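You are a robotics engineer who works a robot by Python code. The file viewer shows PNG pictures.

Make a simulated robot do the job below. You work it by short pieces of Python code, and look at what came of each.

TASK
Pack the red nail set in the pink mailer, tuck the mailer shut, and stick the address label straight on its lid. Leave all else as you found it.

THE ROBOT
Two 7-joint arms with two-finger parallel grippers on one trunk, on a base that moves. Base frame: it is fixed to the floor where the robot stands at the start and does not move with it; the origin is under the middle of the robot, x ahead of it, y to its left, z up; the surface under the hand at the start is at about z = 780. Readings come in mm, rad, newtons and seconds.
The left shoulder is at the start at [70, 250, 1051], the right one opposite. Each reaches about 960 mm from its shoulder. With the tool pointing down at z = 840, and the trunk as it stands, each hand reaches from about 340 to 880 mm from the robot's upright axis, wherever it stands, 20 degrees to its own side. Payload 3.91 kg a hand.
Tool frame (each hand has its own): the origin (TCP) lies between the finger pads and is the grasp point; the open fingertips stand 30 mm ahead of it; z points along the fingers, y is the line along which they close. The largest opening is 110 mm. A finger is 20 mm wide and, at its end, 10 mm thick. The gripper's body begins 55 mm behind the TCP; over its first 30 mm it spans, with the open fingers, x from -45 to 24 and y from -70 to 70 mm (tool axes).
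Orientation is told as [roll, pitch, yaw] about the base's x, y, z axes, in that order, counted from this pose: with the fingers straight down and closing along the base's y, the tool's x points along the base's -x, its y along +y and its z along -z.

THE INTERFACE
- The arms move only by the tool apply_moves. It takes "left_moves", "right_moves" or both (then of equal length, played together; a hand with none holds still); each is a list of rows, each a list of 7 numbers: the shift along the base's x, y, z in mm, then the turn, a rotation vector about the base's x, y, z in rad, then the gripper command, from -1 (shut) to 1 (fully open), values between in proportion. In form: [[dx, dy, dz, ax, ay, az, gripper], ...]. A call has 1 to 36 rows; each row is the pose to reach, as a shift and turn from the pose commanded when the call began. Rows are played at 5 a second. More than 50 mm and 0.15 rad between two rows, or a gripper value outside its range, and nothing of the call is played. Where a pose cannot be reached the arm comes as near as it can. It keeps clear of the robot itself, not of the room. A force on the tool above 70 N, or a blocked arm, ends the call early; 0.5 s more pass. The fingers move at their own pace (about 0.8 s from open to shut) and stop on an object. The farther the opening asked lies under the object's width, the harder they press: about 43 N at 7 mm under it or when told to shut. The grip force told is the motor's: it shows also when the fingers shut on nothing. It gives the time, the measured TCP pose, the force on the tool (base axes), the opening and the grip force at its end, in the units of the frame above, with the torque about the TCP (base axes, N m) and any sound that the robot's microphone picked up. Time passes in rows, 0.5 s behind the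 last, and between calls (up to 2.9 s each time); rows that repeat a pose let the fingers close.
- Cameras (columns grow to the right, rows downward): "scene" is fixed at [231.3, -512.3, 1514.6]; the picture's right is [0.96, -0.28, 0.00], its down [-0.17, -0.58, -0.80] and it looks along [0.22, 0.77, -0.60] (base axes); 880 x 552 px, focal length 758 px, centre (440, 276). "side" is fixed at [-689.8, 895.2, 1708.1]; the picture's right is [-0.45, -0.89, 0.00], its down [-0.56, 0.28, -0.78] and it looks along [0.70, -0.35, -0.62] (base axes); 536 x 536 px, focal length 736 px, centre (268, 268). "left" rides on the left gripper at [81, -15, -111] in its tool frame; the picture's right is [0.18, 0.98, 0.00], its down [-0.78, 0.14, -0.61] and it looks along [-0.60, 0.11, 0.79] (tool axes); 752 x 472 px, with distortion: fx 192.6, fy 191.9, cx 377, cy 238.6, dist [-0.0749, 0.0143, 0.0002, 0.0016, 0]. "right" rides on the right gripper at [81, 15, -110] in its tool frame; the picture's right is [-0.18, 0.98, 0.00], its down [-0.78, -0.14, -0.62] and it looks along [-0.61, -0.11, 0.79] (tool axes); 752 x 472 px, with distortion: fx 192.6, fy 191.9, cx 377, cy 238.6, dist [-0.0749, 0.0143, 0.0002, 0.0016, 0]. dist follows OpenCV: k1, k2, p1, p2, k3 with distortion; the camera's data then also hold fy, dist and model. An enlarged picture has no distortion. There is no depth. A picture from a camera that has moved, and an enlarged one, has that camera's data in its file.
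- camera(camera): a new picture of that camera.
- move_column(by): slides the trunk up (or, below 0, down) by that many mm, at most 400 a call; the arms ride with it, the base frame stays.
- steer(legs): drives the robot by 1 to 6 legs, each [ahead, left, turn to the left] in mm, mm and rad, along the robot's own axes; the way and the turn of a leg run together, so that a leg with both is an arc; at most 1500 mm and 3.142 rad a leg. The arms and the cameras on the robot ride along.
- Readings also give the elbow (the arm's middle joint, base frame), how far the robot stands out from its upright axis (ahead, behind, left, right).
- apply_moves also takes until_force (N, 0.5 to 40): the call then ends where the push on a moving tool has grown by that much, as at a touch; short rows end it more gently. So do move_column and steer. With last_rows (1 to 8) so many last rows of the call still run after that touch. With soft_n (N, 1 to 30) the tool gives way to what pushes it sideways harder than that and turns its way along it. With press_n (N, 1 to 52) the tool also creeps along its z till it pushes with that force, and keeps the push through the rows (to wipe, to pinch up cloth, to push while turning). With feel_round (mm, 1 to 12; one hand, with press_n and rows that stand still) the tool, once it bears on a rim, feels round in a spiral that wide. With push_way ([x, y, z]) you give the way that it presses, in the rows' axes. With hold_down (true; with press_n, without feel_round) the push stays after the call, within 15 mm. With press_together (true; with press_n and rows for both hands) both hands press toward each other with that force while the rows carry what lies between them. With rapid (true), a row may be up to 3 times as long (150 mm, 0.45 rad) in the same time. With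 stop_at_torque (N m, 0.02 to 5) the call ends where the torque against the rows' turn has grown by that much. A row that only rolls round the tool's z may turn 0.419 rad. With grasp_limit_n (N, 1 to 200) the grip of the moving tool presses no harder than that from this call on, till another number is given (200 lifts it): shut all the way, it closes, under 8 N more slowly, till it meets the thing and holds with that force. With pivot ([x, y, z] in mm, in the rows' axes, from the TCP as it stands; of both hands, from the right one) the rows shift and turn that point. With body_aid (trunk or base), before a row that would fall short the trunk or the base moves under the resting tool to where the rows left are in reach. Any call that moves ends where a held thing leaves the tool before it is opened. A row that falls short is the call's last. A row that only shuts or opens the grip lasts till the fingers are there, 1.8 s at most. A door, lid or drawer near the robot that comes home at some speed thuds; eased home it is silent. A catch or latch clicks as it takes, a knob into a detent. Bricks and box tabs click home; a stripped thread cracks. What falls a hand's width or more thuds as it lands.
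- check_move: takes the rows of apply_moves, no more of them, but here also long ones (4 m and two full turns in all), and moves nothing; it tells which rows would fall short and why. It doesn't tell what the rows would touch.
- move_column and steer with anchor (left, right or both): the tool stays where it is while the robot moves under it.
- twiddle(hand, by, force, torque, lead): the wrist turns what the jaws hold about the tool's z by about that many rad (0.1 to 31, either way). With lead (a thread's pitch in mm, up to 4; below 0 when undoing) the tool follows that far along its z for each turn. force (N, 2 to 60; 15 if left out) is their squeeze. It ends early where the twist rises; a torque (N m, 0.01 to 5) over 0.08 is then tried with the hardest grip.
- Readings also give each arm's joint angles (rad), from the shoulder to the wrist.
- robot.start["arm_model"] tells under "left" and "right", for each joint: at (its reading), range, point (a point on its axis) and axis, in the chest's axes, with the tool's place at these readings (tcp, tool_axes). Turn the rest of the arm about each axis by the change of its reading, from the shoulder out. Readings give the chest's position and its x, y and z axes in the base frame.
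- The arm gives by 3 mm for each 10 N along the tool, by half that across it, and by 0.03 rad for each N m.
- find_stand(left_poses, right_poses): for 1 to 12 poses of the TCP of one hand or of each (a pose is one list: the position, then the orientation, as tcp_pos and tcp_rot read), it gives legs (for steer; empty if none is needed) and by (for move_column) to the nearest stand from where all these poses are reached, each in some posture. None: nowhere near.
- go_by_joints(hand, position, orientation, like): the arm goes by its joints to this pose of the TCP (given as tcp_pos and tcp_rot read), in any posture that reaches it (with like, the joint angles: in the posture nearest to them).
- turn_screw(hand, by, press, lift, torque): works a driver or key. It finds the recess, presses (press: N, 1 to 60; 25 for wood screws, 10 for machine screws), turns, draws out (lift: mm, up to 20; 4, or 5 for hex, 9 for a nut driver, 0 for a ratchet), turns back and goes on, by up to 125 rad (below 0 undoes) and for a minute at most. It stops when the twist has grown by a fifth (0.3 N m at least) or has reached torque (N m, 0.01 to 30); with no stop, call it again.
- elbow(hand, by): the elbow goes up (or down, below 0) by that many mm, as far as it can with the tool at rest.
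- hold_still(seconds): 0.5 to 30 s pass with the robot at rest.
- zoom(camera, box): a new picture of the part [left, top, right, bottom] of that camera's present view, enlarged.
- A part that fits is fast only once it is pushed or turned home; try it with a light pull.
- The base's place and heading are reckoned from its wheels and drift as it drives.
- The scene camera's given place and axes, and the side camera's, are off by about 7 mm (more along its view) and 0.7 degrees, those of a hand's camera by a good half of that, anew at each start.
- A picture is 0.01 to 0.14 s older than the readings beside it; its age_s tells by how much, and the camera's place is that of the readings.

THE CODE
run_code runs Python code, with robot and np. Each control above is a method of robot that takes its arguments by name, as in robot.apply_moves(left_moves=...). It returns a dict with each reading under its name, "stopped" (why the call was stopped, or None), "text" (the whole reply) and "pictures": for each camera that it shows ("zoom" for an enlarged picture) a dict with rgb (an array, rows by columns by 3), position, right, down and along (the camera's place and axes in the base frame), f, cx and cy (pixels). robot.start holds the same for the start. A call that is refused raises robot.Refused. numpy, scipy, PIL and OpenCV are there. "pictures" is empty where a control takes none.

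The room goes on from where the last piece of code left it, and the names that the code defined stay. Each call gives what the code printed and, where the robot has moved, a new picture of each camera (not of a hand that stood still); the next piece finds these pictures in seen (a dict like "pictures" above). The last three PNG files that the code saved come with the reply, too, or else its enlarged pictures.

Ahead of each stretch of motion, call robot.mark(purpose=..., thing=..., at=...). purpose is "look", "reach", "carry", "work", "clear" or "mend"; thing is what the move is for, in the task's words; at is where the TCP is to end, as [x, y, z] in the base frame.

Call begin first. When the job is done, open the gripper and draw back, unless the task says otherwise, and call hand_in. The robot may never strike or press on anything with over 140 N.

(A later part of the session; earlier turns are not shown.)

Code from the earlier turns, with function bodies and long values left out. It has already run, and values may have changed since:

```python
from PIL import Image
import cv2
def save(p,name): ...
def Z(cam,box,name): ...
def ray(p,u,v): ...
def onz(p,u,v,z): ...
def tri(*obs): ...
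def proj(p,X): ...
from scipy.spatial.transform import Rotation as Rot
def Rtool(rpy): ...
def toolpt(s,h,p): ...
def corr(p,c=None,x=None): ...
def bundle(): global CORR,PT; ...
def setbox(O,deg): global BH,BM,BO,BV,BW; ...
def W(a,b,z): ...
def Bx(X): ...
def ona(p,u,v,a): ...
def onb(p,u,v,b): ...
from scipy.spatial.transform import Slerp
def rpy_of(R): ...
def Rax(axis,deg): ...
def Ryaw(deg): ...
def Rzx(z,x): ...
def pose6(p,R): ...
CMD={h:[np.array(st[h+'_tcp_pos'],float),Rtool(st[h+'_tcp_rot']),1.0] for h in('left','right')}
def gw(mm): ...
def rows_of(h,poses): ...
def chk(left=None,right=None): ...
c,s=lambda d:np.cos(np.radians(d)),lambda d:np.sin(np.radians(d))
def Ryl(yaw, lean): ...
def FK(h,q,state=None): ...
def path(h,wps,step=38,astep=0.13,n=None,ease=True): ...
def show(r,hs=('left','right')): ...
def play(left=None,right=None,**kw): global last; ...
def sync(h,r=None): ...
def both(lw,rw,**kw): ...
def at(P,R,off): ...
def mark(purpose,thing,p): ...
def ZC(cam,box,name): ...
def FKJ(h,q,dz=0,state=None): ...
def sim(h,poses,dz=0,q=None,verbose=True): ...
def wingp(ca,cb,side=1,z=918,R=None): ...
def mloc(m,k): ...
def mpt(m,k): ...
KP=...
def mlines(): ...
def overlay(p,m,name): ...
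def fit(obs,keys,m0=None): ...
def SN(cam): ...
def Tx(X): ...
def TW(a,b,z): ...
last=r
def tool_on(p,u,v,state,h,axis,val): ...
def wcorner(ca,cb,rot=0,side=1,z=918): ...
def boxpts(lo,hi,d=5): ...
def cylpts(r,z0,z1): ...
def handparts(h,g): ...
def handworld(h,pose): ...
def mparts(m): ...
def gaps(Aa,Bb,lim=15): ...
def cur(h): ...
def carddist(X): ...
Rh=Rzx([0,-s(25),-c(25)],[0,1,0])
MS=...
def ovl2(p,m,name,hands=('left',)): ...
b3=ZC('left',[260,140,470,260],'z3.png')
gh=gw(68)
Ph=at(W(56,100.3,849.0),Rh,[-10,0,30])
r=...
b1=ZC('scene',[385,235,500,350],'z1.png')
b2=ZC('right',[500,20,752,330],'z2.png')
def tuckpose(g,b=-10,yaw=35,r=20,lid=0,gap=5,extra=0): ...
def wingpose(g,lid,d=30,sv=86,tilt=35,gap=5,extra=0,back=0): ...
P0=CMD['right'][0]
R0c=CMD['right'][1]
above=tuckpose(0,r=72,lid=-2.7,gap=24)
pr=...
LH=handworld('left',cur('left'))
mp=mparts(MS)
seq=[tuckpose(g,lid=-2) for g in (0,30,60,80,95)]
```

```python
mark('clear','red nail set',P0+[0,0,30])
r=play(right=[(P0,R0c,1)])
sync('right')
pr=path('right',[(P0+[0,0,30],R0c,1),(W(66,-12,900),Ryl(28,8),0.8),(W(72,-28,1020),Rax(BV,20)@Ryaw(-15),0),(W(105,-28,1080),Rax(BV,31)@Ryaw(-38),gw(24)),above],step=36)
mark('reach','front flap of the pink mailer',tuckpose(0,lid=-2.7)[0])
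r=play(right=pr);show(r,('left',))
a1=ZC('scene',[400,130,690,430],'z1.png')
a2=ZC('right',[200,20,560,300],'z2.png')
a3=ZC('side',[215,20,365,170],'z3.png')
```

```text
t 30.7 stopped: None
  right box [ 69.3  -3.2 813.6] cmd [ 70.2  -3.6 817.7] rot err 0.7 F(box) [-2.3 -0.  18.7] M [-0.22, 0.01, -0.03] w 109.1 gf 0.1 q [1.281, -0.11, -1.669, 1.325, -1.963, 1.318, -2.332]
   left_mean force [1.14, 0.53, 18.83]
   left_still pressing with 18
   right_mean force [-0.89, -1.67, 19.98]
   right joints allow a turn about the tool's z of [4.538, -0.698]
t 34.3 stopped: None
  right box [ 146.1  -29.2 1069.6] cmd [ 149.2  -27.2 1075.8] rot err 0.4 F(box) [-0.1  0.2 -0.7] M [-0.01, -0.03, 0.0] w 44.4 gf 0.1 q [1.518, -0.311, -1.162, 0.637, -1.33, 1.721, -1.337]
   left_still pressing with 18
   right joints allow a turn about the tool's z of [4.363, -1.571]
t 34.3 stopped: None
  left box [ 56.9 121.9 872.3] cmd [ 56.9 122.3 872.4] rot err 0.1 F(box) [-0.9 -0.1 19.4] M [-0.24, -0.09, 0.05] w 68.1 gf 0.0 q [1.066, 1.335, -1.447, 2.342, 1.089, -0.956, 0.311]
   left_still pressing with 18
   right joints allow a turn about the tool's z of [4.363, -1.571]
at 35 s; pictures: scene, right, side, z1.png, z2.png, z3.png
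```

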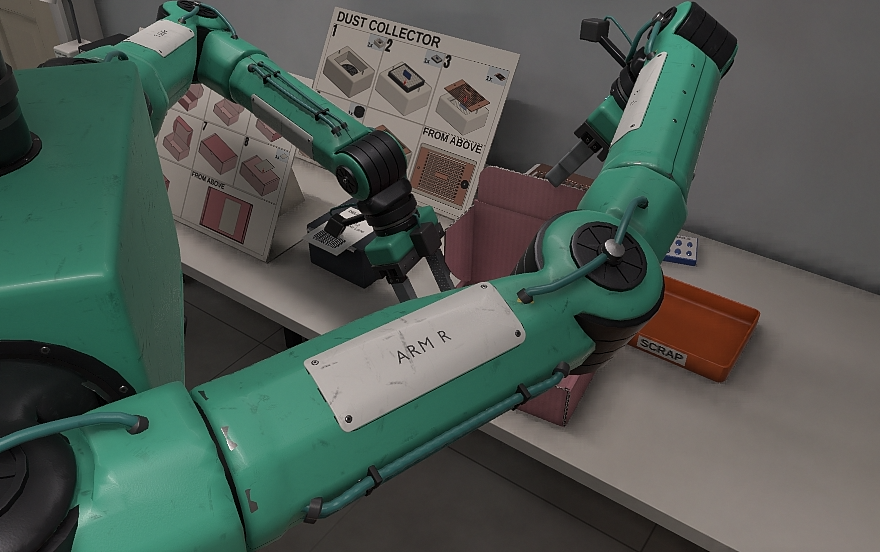

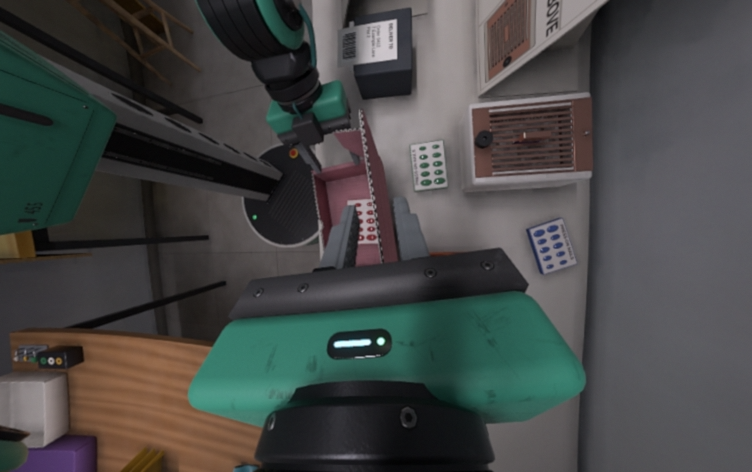

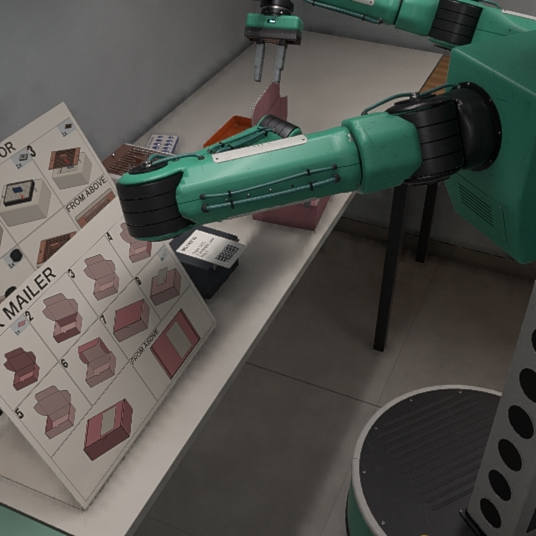

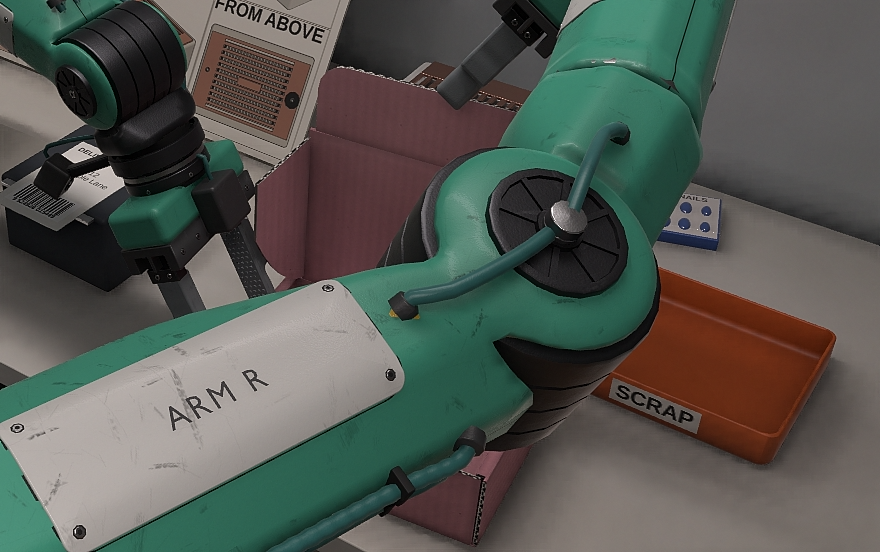

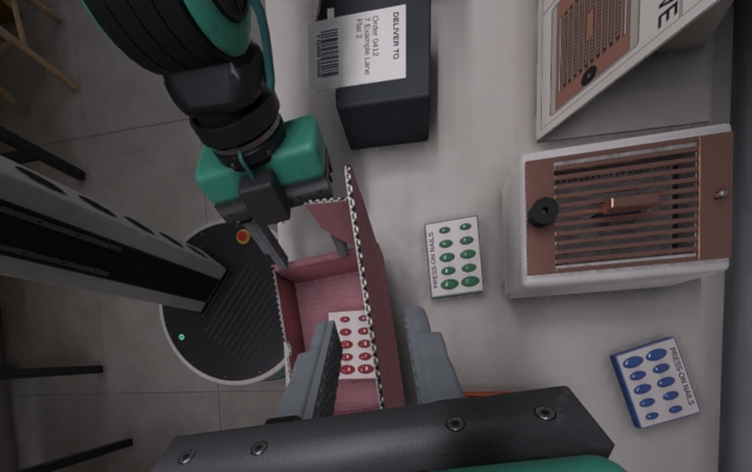

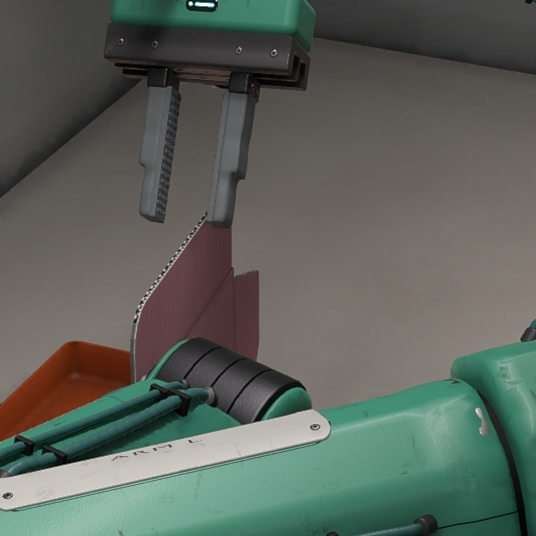

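```python
MS=fit([(a1,483,476,'FR'),(a1,473,545,'FRb'),(a1,310,127,'lidL'),(a1,257,184,'wLt'),(a1,256,238,'wLb'),(a1,338,66,'tL'),
 (a3,233,267,'lidR'),(a3,258,270,'wRt'),(a3,150,290,['tL','tR']),(a3,200,220,['tL','tR']),(a2,350,190,['tL','tR']),(a2,381,405,['tL','tR']),(a2,273,265,'FL'),(a2,305,203,'wLt')],['x','y','h','lid','wl'])
for k in('FL','FR','wRt','lidL','lidR','tL','tR'):print(k,Bx(mpt(MS,KP[k])))
ovl2(a2,MS,'z1.png',('right',))
```

```text
{'x': 481.8, 'y': 153.4, 'h': 45.5, 'lid': -1.2, 'wl': 75.4, 'wr': 0.0, 'tk': 0.0} [2.2 1.  0.9 0.8 2.7 3.1 1.1 1.  0.9 1.8 0.2 1.4 3.2 1.7]
FL [  2.9 111.3 843.7]
FR [   2.5 -106.7  843.7]
wRt [ 143.  -148.7  952.5]
lidL [144.   98.7 979. ]
lidR [143.6 -94.5 979. ]
tL [ 145.2   75.1 1036. ]
tR [ 144.9  -70.9 1036. ]
at 35 s; pictures: z1.png
```

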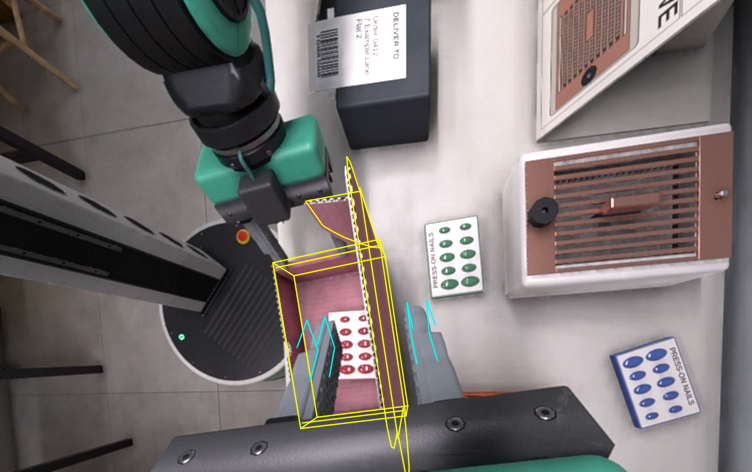

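```python
MS.update(x=481.7,y=151.5,h=45.5,lid=-1.7);setbox((MS['x'],MS['y']),MS['h']);sync('right')
t0=tuckpose(0,lid=-1.7,gap=16)
mark('reach','front flap of the pink mailer',t0[0])
r=play(right=path('right',[t0],step=22)+[tuckpose(0,lid=-1.7,gap=5)],grasp_limit_n=200)
sync('right')
seq=[tuckpose(g,lid=-1.7*(1-g/86),extra=min(4,g)) for g in (2,9,17,25,33,41,49,57,65,73,81,86)]
mark('work','front flap of the pink mailer',seq[-1][0])
r=play(right=seq);show(r,('left',))
a1=ZC('scene',[400,130,690,430],'z1.png')
a2=ZC('right',[200,20,560,300],'z2.png')
a3=ZC('side',[215,50,365,200],'z3.png')
```

```text
t 37.0 stopped: None
  right box [ 145.5  -25.4 1023.8] cmd [ 143.6  -27.2 1024. ] rot err 0.2 F(box) [ 0.6 -0.  -0.8] M [-0.03, 0.02, 0.0] w 4.7 gf 0.0 q [1.442, -0.281, -1.196, 0.709, -1.36, 1.648, -1.349]
   left_still pressing with 18
   right joints allow a turn about the tool's z of [4.363, -1.571]
Traceback (most recent call last):
  File "code41", line 9, in <module>
    r=play(right=seq);show(r,('left',))
  File "code13", line 31, in play
    r=robot.apply_moves(**kw);last=r
Refused: row 2 steps farther than a row can; nothing moved
at 37 s; pictures: scene, right, side
```

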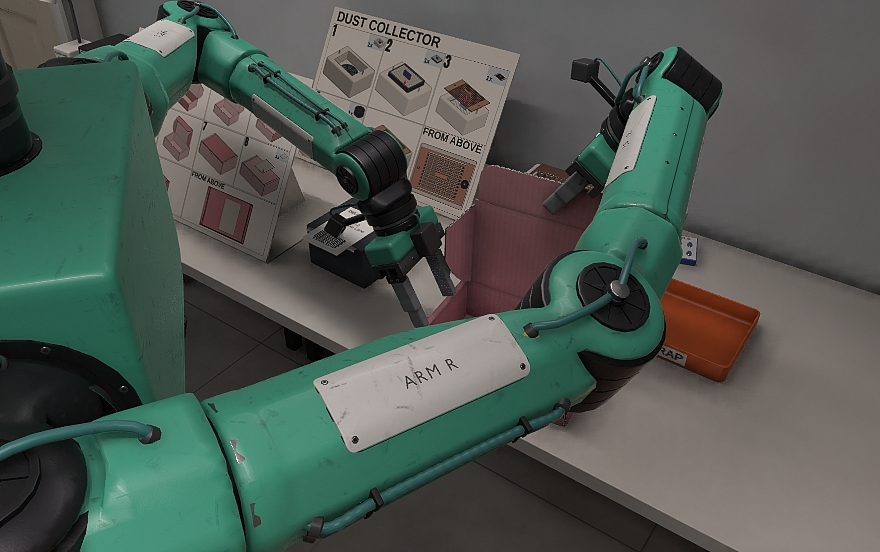

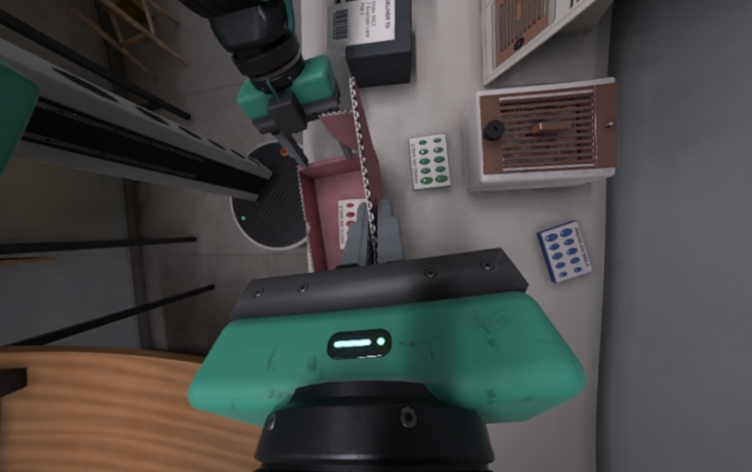

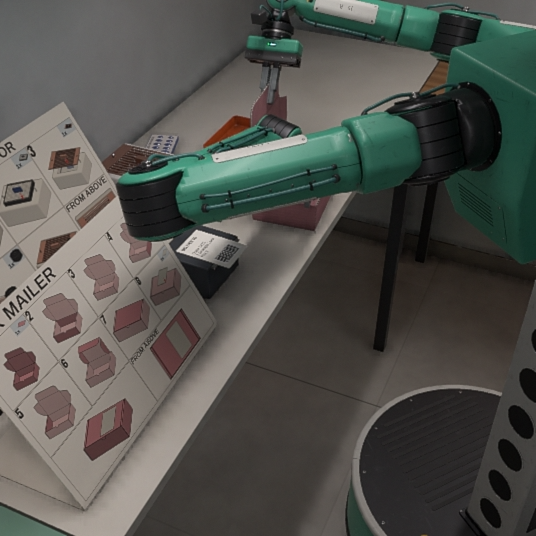

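```python
CMD['right'][0]=(CMD['right'][0]+t0[0])/2
seq=[tuckpose(g,lid=-1.7*(1-g/86),extra=min(4,g/5)) for g in (3,9,15.5,22.5,30,38,46,54,62,70,77,83,86)]
mark('work','front flap of the pink mailer',seq[-1][0])
r=play(right=seq);show(r,('left',))
a1=ZC('scene',[400,130,690,430],'z1.png')
a2=ZC('right',[200,20,560,300],'z2.png')
a3=ZC('side',[215,50,365,200],'z3.png')
```

```text
t 40.2 stopped: None
  right box [ 94.9 -28.4 982. ] cmd [ 93.8 -27.2 982. ] rot err 0.3 F(box) [-1.8  1.6 -0.8] M [-0.15, 0.01, 0.01] w 5.8 gf 3.8 q [0.775, 0.166, -1.031, 1.602, -1.529, 0.419, -2.379]
   left_still pressing with 18
   right joints allow a turn about the tool's z of [6.283, -0.524]
t 40.2 stopped: None
  left box [ 55.4 121.4 872.3] cmd [ 55.4 121.4 872.4] rot err 0.1 F(box) [ 0.8  0.2 18.9] M [-0.29, -0.04, 0.0] w 68.1 gf 0.0 q [1.063, 1.335, -1.447, 2.339, 1.091, -0.953, 0.305]
   left_still pressing with 18
   right joints allow a turn about the tool's z of [6.283, -0.524]
at 40 s; pictures: scene, right, side, z1.png, z2.png, z3.png
```

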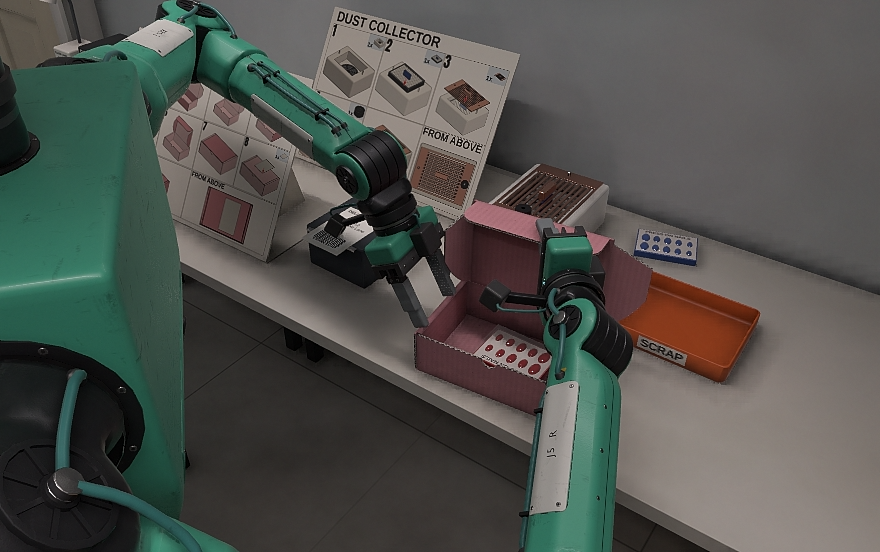

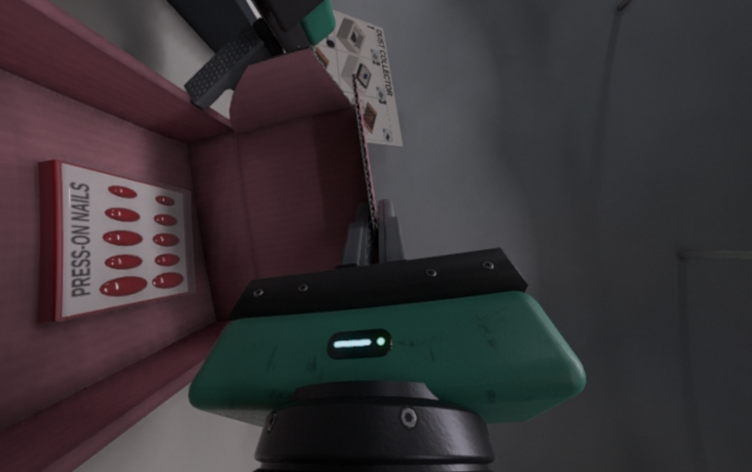

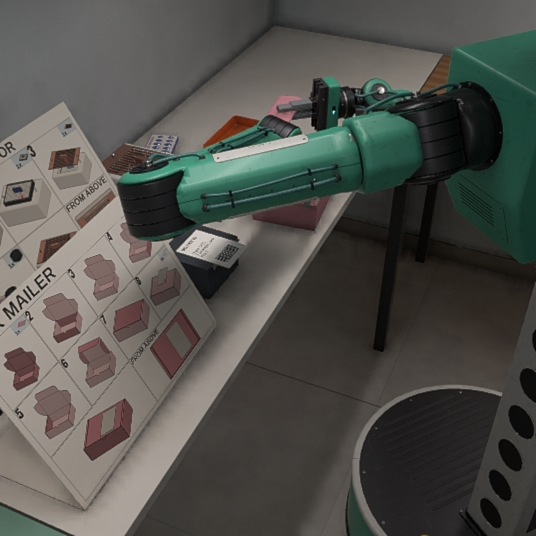

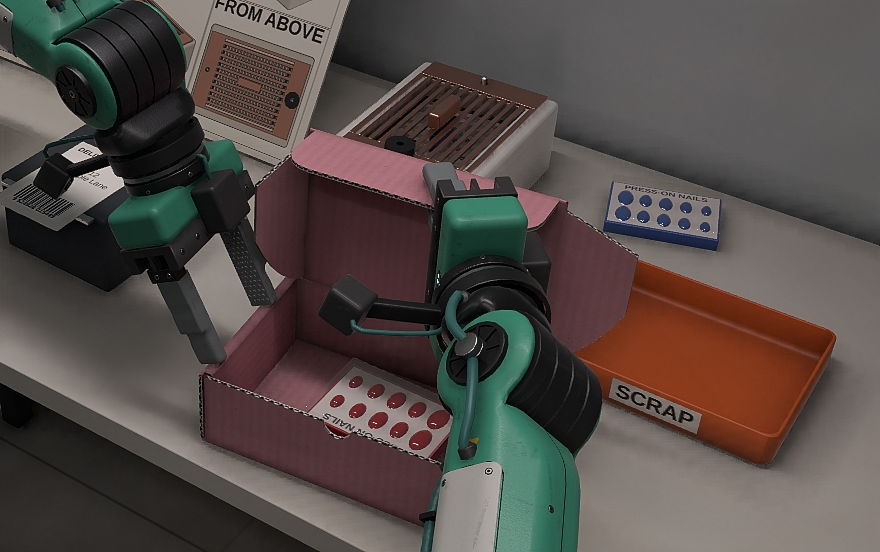

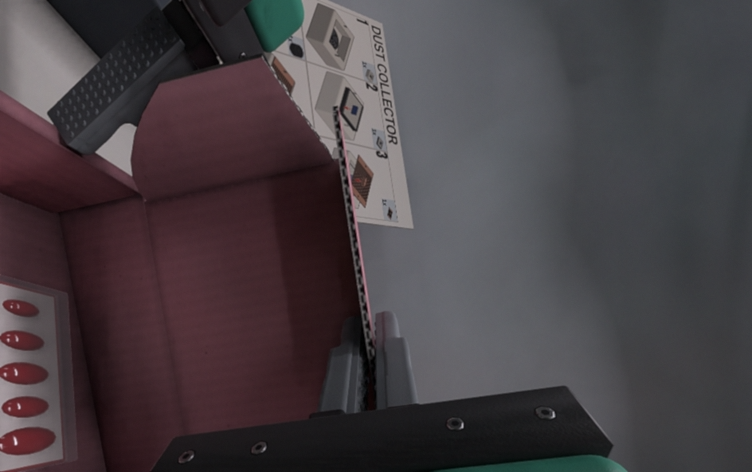

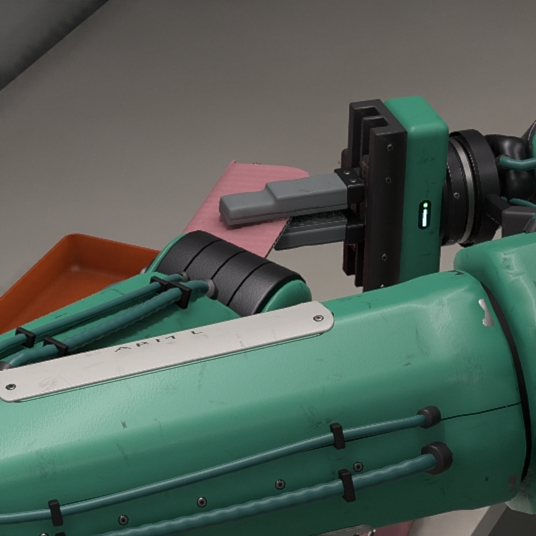

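```python
rel=[tuckpose(66,gap=7,extra=2),tuckpose(48,gap=24),tuckpose(46,r=76,b=-40,gap=26,extra=-4)]
for tilt in (15,20,25,30):
    print('tilt',tilt)
    chk(right=rel+[wingpose(0,0,tilt=tilt,back=50),wingpose(0,0,tilt=tilt),wingpose(45,0,tilt=tilt),wingpose(92,0,tilt=tilt)]+[wingpose(92,l,tilt=tilt) for l in(20,25,30,35,40,45,50)])
    for d,sv in((30,86),(36,92),(38,98)):
        H=handworld('right',wingpose(92,0,d=d,sv=sv,tilt=tilt,extra=5));print(d,sv,[gaps(H,{'t':mparts(dict(MS,lid=0,wr=92,tk=tk))['tuck']},30)[:1] for tk in (35,45,55)])
```

```text
tilt 15
right hand would fall short: row 14 (row 14: joint 5 at its end (1 is at the shoulder); short by 9.0 mm and 0.07 rad; another posture of the arm reaches the last pose; with body_aid the robot looks for a place from which the rows are in reach)
30 86 [[(0.9, 'body', 't')], [(0.5, 'body', 't')], [(0.7, 'body', 't')]]
36 92 [[(1.0, 'body', 't')], [(1.4, 'body', 't')], [(1.2, 'f-', 't')]]
38 98 [[(3.4, 'body', 't')], [(6.1, 'f-', 't')], [(0.6, 'f-', 't')]]
tilt 20
right hand would fall short: row 13, 14 (row 13: joint 5 at its end (1 is at the shoulder); short by 8.0 mm and 0.052 rad; another posture of the arm reaches the last pose; with body_aid the robot looks for a place from which the rows are in reach)
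30 86 [[(3.7, 'body', 't')], [(1.2, 'body', 't')], [(1.2, 'body', 't')]]
36 92 [[(7.3, 'body', 't')], [(3.0, 'body', 't')], [(4.3, 'f-', 't')]]
38 98 [[(8.9, 'body', 't')], [(9.0, 'body', 't')], [(5.4, 'f-', 't')]]
tilt 25
right hand would fall short: row 12, 13, 14 (row 12: joint 5 at its end (1 is at the shoulder); short by 6.0 mm and 0.052 rad; another posture of the arm reaches the last pose; with body_aid the robot looks for a place from which the rows are in reach)
30 86 [[(11.8, 'body', 't')], [(2.2, 'body', 't')], [(1.5, 'body', 't')]]
36 92 [[(14.7, 'body', 't')], [(6.6, 'body', 't')], [(8.5, 'body', 't')]]
38 98 [[(16.0, 'body', 't')], [(11.4, 'body', 't')], [(10.8, 'f-', 't')]]
tilt 30
right hand would fall short: row 11, 12, 13, 14 (row 11: joint 5 at its end (1 is at the shoulder); short by 4.0 mm and 0.035 rad; another posture of the arm reaches the last pose; with body_aid the robot looks for a place from which the rows are in reach)
30 86 [[(19.4, 'body', 't')], [(9.7, 'body', 't')], [(2.1, 'body', 't')]]
36 92 [[(22.1, 'body', 't')], [(13.5, 'body', 't')], [(10.4, 'body', 't')]]
38 98 [[(23.1, 'body', 't')], [(16.6, 'body', 't')], [(16.0, 'f-', 't')]]
at 40 s; pictures: scene, side
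```

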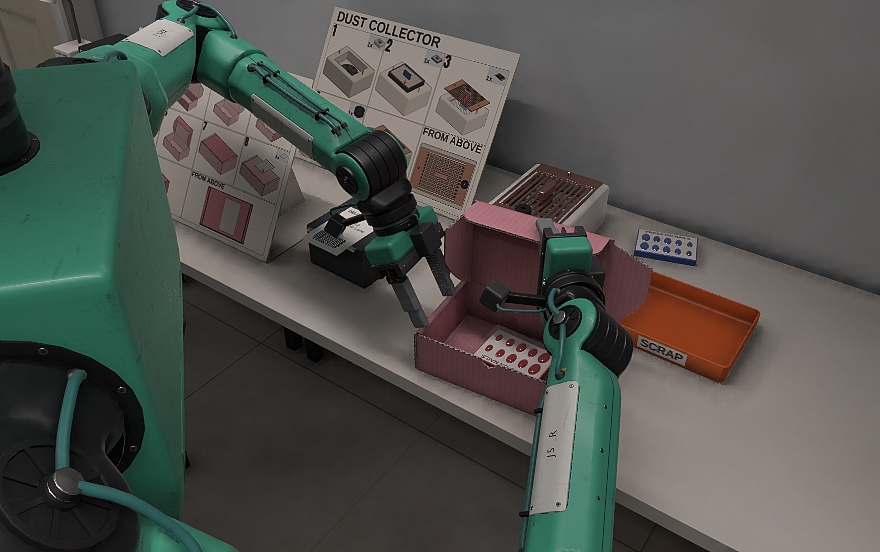

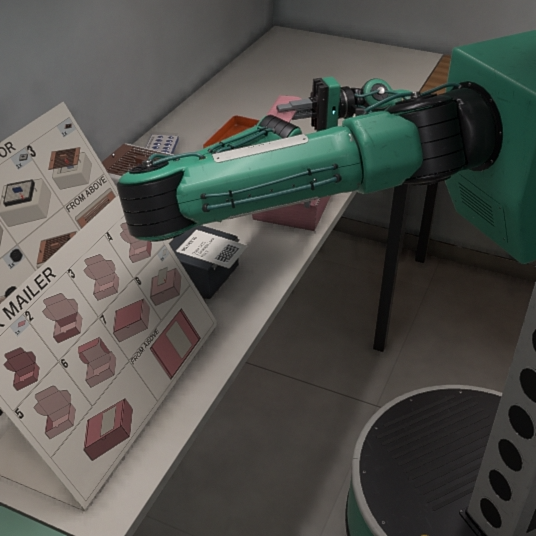

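```python
WK=dict(d=34,sv=90,tilt=28)
pre=wingpose(0,0,back=42,gap=24,**WK)
mid=(W(80,-125,1030),Slerp([0,1],Rot.from_matrix([rel[-1][1],pre[1]]))(0.45).as_matrix(),gw(24))
mid2=(W(125,-163,1008),Slerp([0,1],Rot.from_matrix([rel[-1][1],pre[1]]))(0.85).as_matrix(),gw(24))
rel=[tuckpose(76,gap=5,extra=3),tuckpose(66,gap=14,extra=2),tuckpose(56,gap=24),tuckpose(47,gap=24),tuckpose(46,r=50,b=-28,gap=24,extra=-2),tuckpose(45,r=76,b=-55,gap=24,extra=-4)]
pr=path('right',rel+[mid,mid2,pre],step=28)
mp=mparts(dict(MS,lid=0,tk=45))
for pz in pr[5:]: print(Bx(pz[0]),gaps(handworld('right',pz),mp,15))
mark('reach','right wing of the pink mailer',wingpose(0,0,**WK)[0])
r=play(right=pr);show(r,('left',))
a1=ZC('scene',[400,130,690,430],'z1.png')
a2=ZC('right',[200,20,560,300],'z2.png')
a3=ZC('side',[215,30,365,180],'z3.png')
```

```text
[ 105.4  -27.2 1008.4] [(8.6, 'f+', 'tuck'), (12.6, 'f-', 'tuck')]
[  94.8  -35.9 1021.9] [(11.6, 'f+', 'tuck'), (12.3, 'f-', 'tuck')]
[  76.7  -54.5 1040.7] [(11.0, 'f+', 'tuck'), (13.1, 'f-', 'tuck')]
[  67.7  -75.4 1050.9] []
[  70.9  -97.6 1044. ] [(11.0, 'f+', 'tuck')]
[  77.7 -119.3 1032.9] [(10.1, 'f+', 'tuck')]
[  90.3 -139.1 1023.6] []
[ 113.  -157.1 1014. ] []
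[ 131.6 -165.  1003.4] []
[ 138.3 -166.1  998.1] []
t 44.4 stopped: None
  right box [ 138.8 -164.6  997.3] cmd [ 138.3 -166.1  998.1] rot err 0.4 F(box) [-0.1  0.8  0.2] M [-0.01, -0.01, -0.02] w 23.8 gf 0.1 q [1.496, -0.225, -1.276, 0.464, -1.4, 1.691, -1.651]
   left_still pressing with 18
   right joints allow a turn about the tool's z of [4.712, -1.222]
t 44.4 stopped: None
  left box [ 55.5 121.1 872.3] cmd [ 55.4 121.4 872.4] rot err 0.2 F(box) [ 0.2  0.2 17.4] M [-0.24, -0.05, 0.04] w 68.1 gf 0.1 q [1.065, 1.335, -1.445, 2.342, 1.089, -0.956, 0.309]
   left_still pressing with 18
   right joints allow a turn about the tool's z of [4.712, -1.222]
at 44 s; pictures: scene, right, side, z1.png, z2.png, z3.png
```

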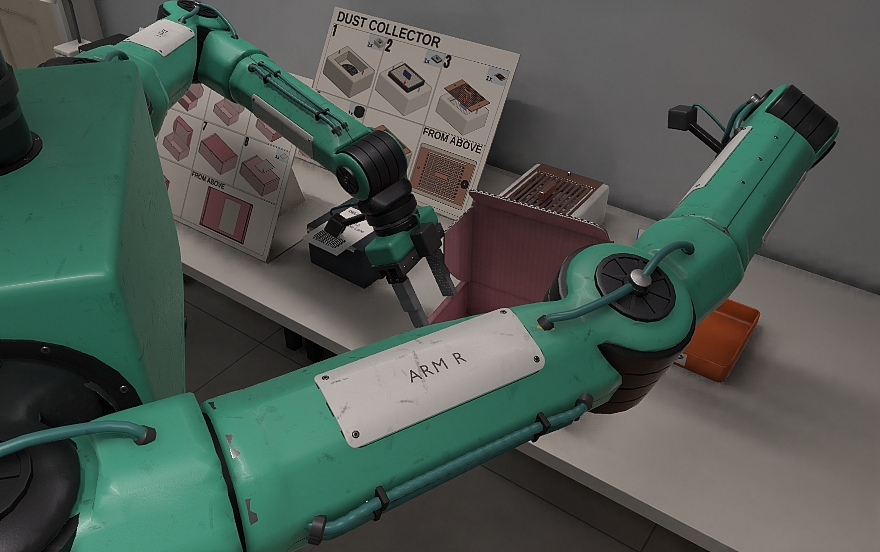

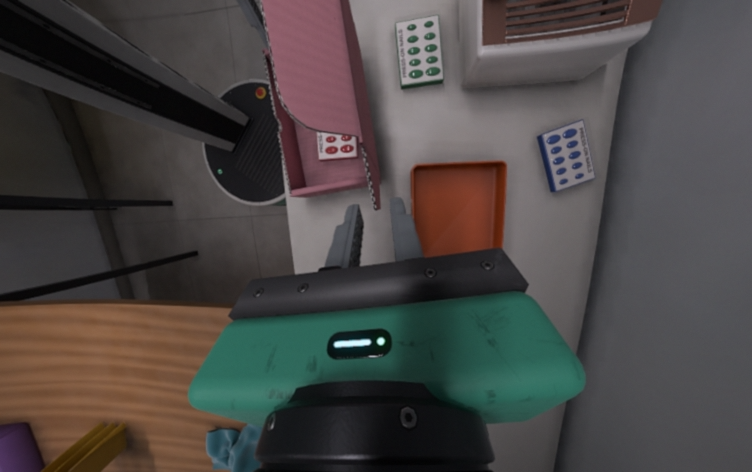

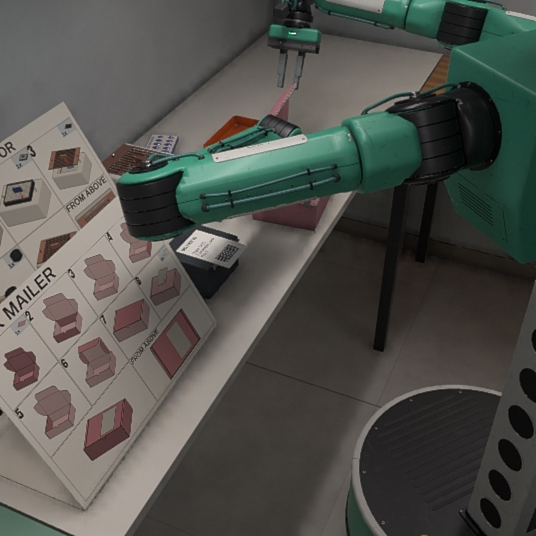

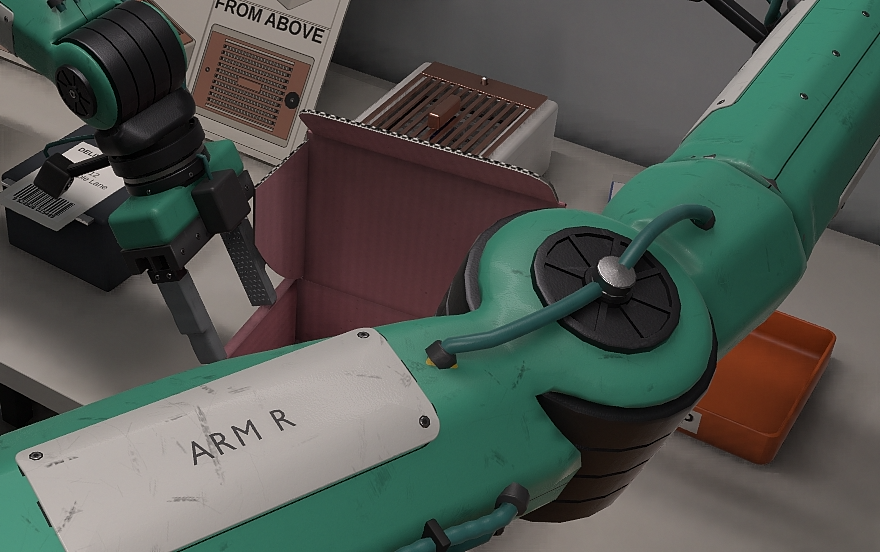

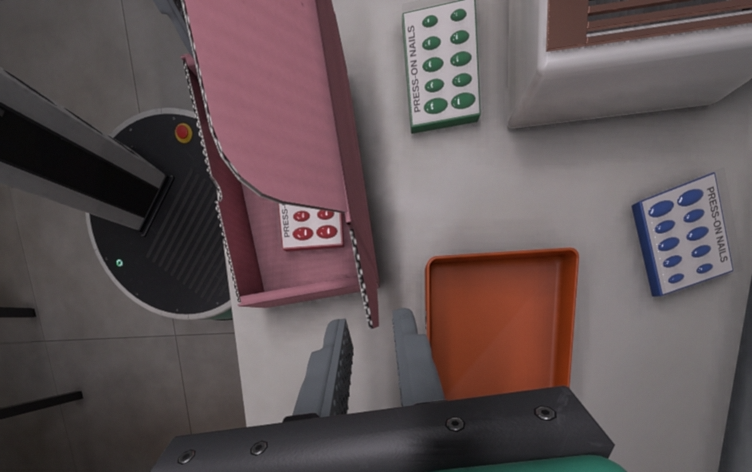

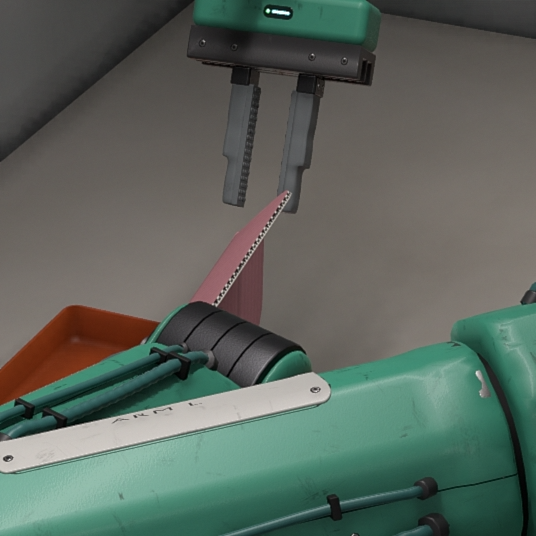

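```python
MS['tk']=42
m=fit([(a1,257,184,'wLt'),(a1,320,115,['tL','tR']),(a1,520,170,['tL','tR']),(a3,220,298,['tL','tR']),(a3,283,200,['tL','tR']),
(a2,348,222,'lidR'),(a2,372,327,'wRt'),(a2,240,306,'FR'),(a2,379,290,'BR'),(a2,186,20,['tL','tR']),(a2,210,120,['tL','tR'])],['x','y','h','lid','wl','tk'])
for k in('FL','FR','wRt','wR0','lidR','tR'):print(k,Bx(mpt(m,KP[k])))
print('hand cam only',Bx(onz(a2,372,327,952.5)),Bx(onz(a2,348,222,979)),Bx(onz(a2,240,306,844.5)),Bx(onz(a2,379,290,844.5)))
print(last['robot x, y, heading'])
```

```text
{'x': 486.1, 'y': 150.1, 'h': 44.9, 'lid': 0.4, 'wl': 66.3, 'wr': 0.0, 'tk': 42.9} [1.  1.2 0.  0.6 2.  2.8 3.9 0.5 6.4 0.7 0. ]
FL [  3.2 104.9 843.7]
FR [   1.  -113.1  843.7]
wRt [ 138.1 -156.2  952.5]
wR0 [ 138.4 -103.7  972. ]
lidR [ 138.4 -102.   979. ]
tR [  99.6  -78.  1020.5]
hand cam only [ 138.4 -152.3  952.5] [137.4 -99.3 979. ] [   1.1 -112.8  844.5] [ 141.  -120.9  844.5]
[-0.1, 4.7, 0.002]
at 44 s; pictures: none, as the robot has not moved
```

```python
MS.update(lid=0,tk=43)
def wingpose(g,lid,d=34,sv=90,tilt=28,gap=5,extra=0,back=0):
    e=np.array([-s(lid),0,c(lid)]);n=np.array([-c(lid),0,-s(lid)]);w=np.array([0,-1.,0])
    u=w*c(g)+n*s(g);u2=w*c(g+extra)+n*s(g+extra)
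    R=Rzx(-e*c(tilt)-u2*s(tilt),-u2)
    P=np.array([138.5,-99.0,844.5])+sv*e+(d+8)*u-8*u2
    return (at(W(*P),R,[0,0,30+back]),R,gw(gap))
w0=wingpose(0,0,gap=16)
mark('reach','right wing of the pink mailer',w0[0])
r=play(right=path('right',[w0],step=20)+[wingpose(0,0,gap=4.5)])
seq=[wingpose(g,0,extra=min(6,g/8),gap=4.5) for g in (3,9,16,23,30,37,44,51,59,67,75,83,89,93)]
mark('work','right wing of the pink mailer',seq[-1][0])
r=play(right=seq);show(r,('left',));print(Bx(r['right_elbow']))
a1=ZC('scene',[400,130,690,430],'z1.png')
a2=ZC('right',[200,20,752,360],'z2.png')
a3=ZC('left',[260,140,520,300],'z3.png')
```

```text
t 46.0 stopped: None
  right box [ 139.5 -145.8  961.5] cmd [ 138.5 -147.1  961. ] rot err 0.2 F(box) [-0.  -0.4 -0.4] M [0.01, -0.03, 0.0] w 3.5 gf 0.1 q [1.435, -0.218, -1.297, 0.527, -1.415, 1.634, -1.623]
   left_still pressing with 18
   right joints allow a turn about the tool's z of [4.538, -1.222]
t 49.4 stopped: None
  right box [ 90.7 -95.4 960.6] cmd [ 90.5 -95.9 961. ] rot err 0.3 F(box) [-0.9  3.2 -0.1] M [0.04, 0.11, 0.24] w 5.8 gf 7.7 q [1.395, 0.091, -1.463, 1.527, -2.103, 1.307, 0.812]
   left_still pressing with 18
   right joints allow a turn about the tool's z of [2.793, -3.84]
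t 49.4 stopped: None
  left box [ 55.5 121.4 872.2] cmd [ 55.4 121.4 872.4] rot err 0.2 F(box) [ 1.1  0.1 19.5] M [-0.27, -0.07, 0.03] w 68.2 gf 0.1 q [1.063, 1.335, -1.445, 2.339, 1.091, -0.953, 0.305]
   left_still pressing with 18
   right joints allow a turn about the tool's z of [2.793, -3.84]
[-310.5 -280.9 1103.6]
at 49 s; pictures: scene, right, side, z1.png, z2.png, z3.png
```

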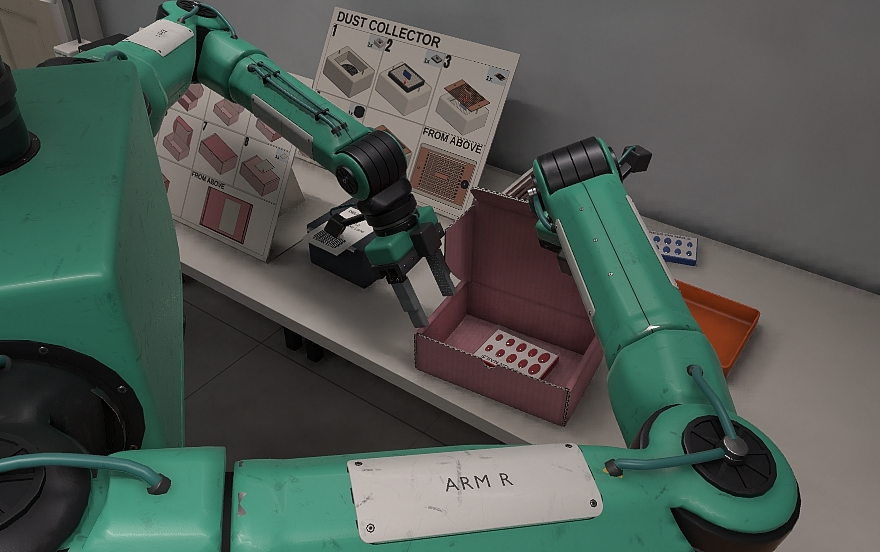

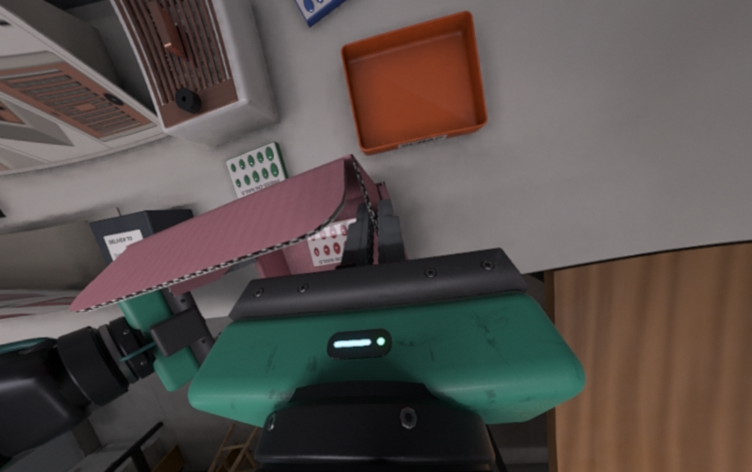

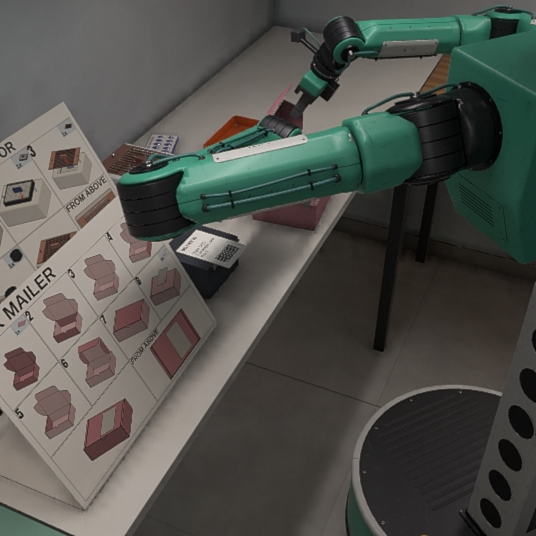

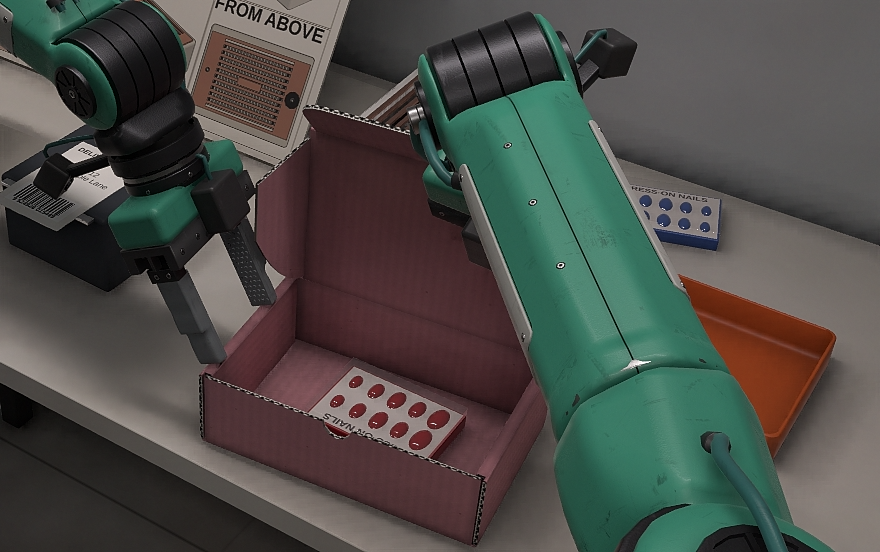

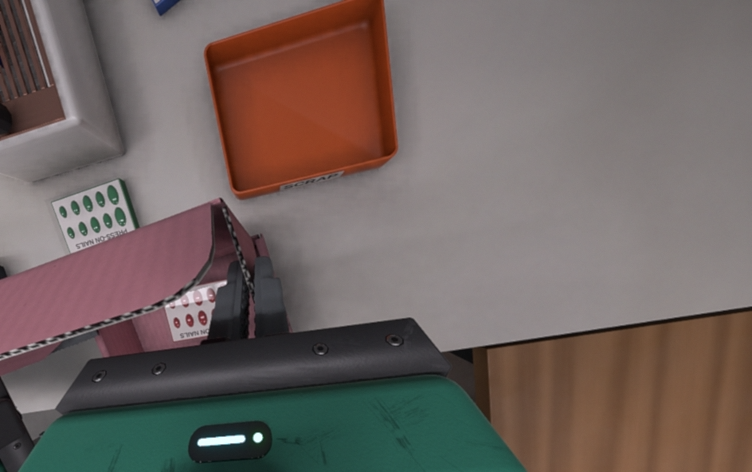

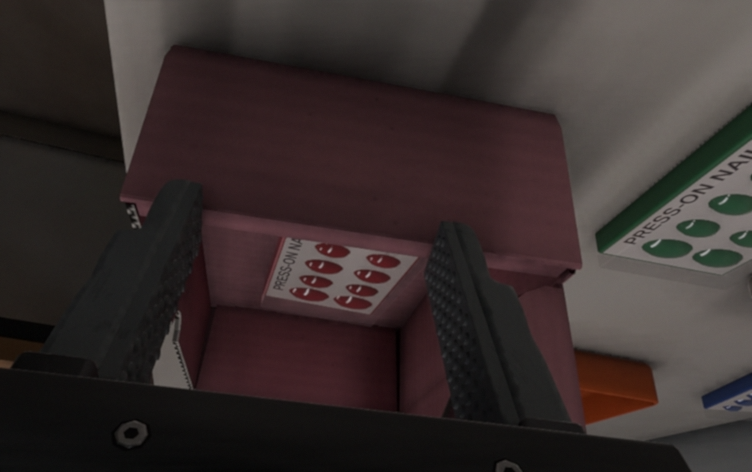

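```python
seq=[wingpose(94,l,extra=4.5,gap=4.5) for l in (2,6,10,14,17,20,22,24,26,28,30)]
chk(right=seq)
mark('work','lid of the pink mailer',seq[-1][0])
r=play(right=seq,until_force=12);show(r,('left',));print(Bx(r['right_elbow']))
a1=ZC('scene',[390,200,560,370],'z1.png')
a2=ZC('right',[260,100,500,280],'z2.png')
a3=ZC('left',[300,160,500,290],'z3.png')
```

```text
every row is in reach
t 52.0 stopped: stopped in row 7 (right hand): the held thing left the tool; the commanded pose is now the measured one
  right box [ 53.2 -97.8 938.7] cmd [ 53.2 -97.8 938.7] rot err 0.0 F(box) [ 0.3 -0.5  0.8] M [0.0, -0.05, 0.03] w 4.4 gf 2.9 q [1.244, 0.274, -1.489, 1.822, -2.546, 1.096, 1.042]
   left_still pressing with 18
   right joints allow a turn about the tool's z of [2.618, -5.585]
   stopped in row 7 (right hand) the held thing left the tool; the commanded pose is now the measured one
t 52.0 stopped: stopped in row 7 (right hand): the held thing left the tool; the commanded pose is now the measured one
  left box [ 54.4 122.4 871.6] cmd [ 55.4 121.4 872.4] rot err 0.8 F(box) [ 1.6  0.4 17. ] M [-0.62, 0.29, -0.04] w 67.8 gf 0.0 q [1.063, 1.337, -1.445, 2.335, 1.108, -0.948, 0.297]
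   left_still pressing with 18
   right joints allow a turn about the tool's z of [2.618, -5.585]
   stopped in row 7 (right hand) the held thing left the tool; the commanded pose is now the measured one
[-376.7 -315.5 1049.4]
at 52 s; pictures: scene, right, side, z1.png, z2.png, z3.png
```

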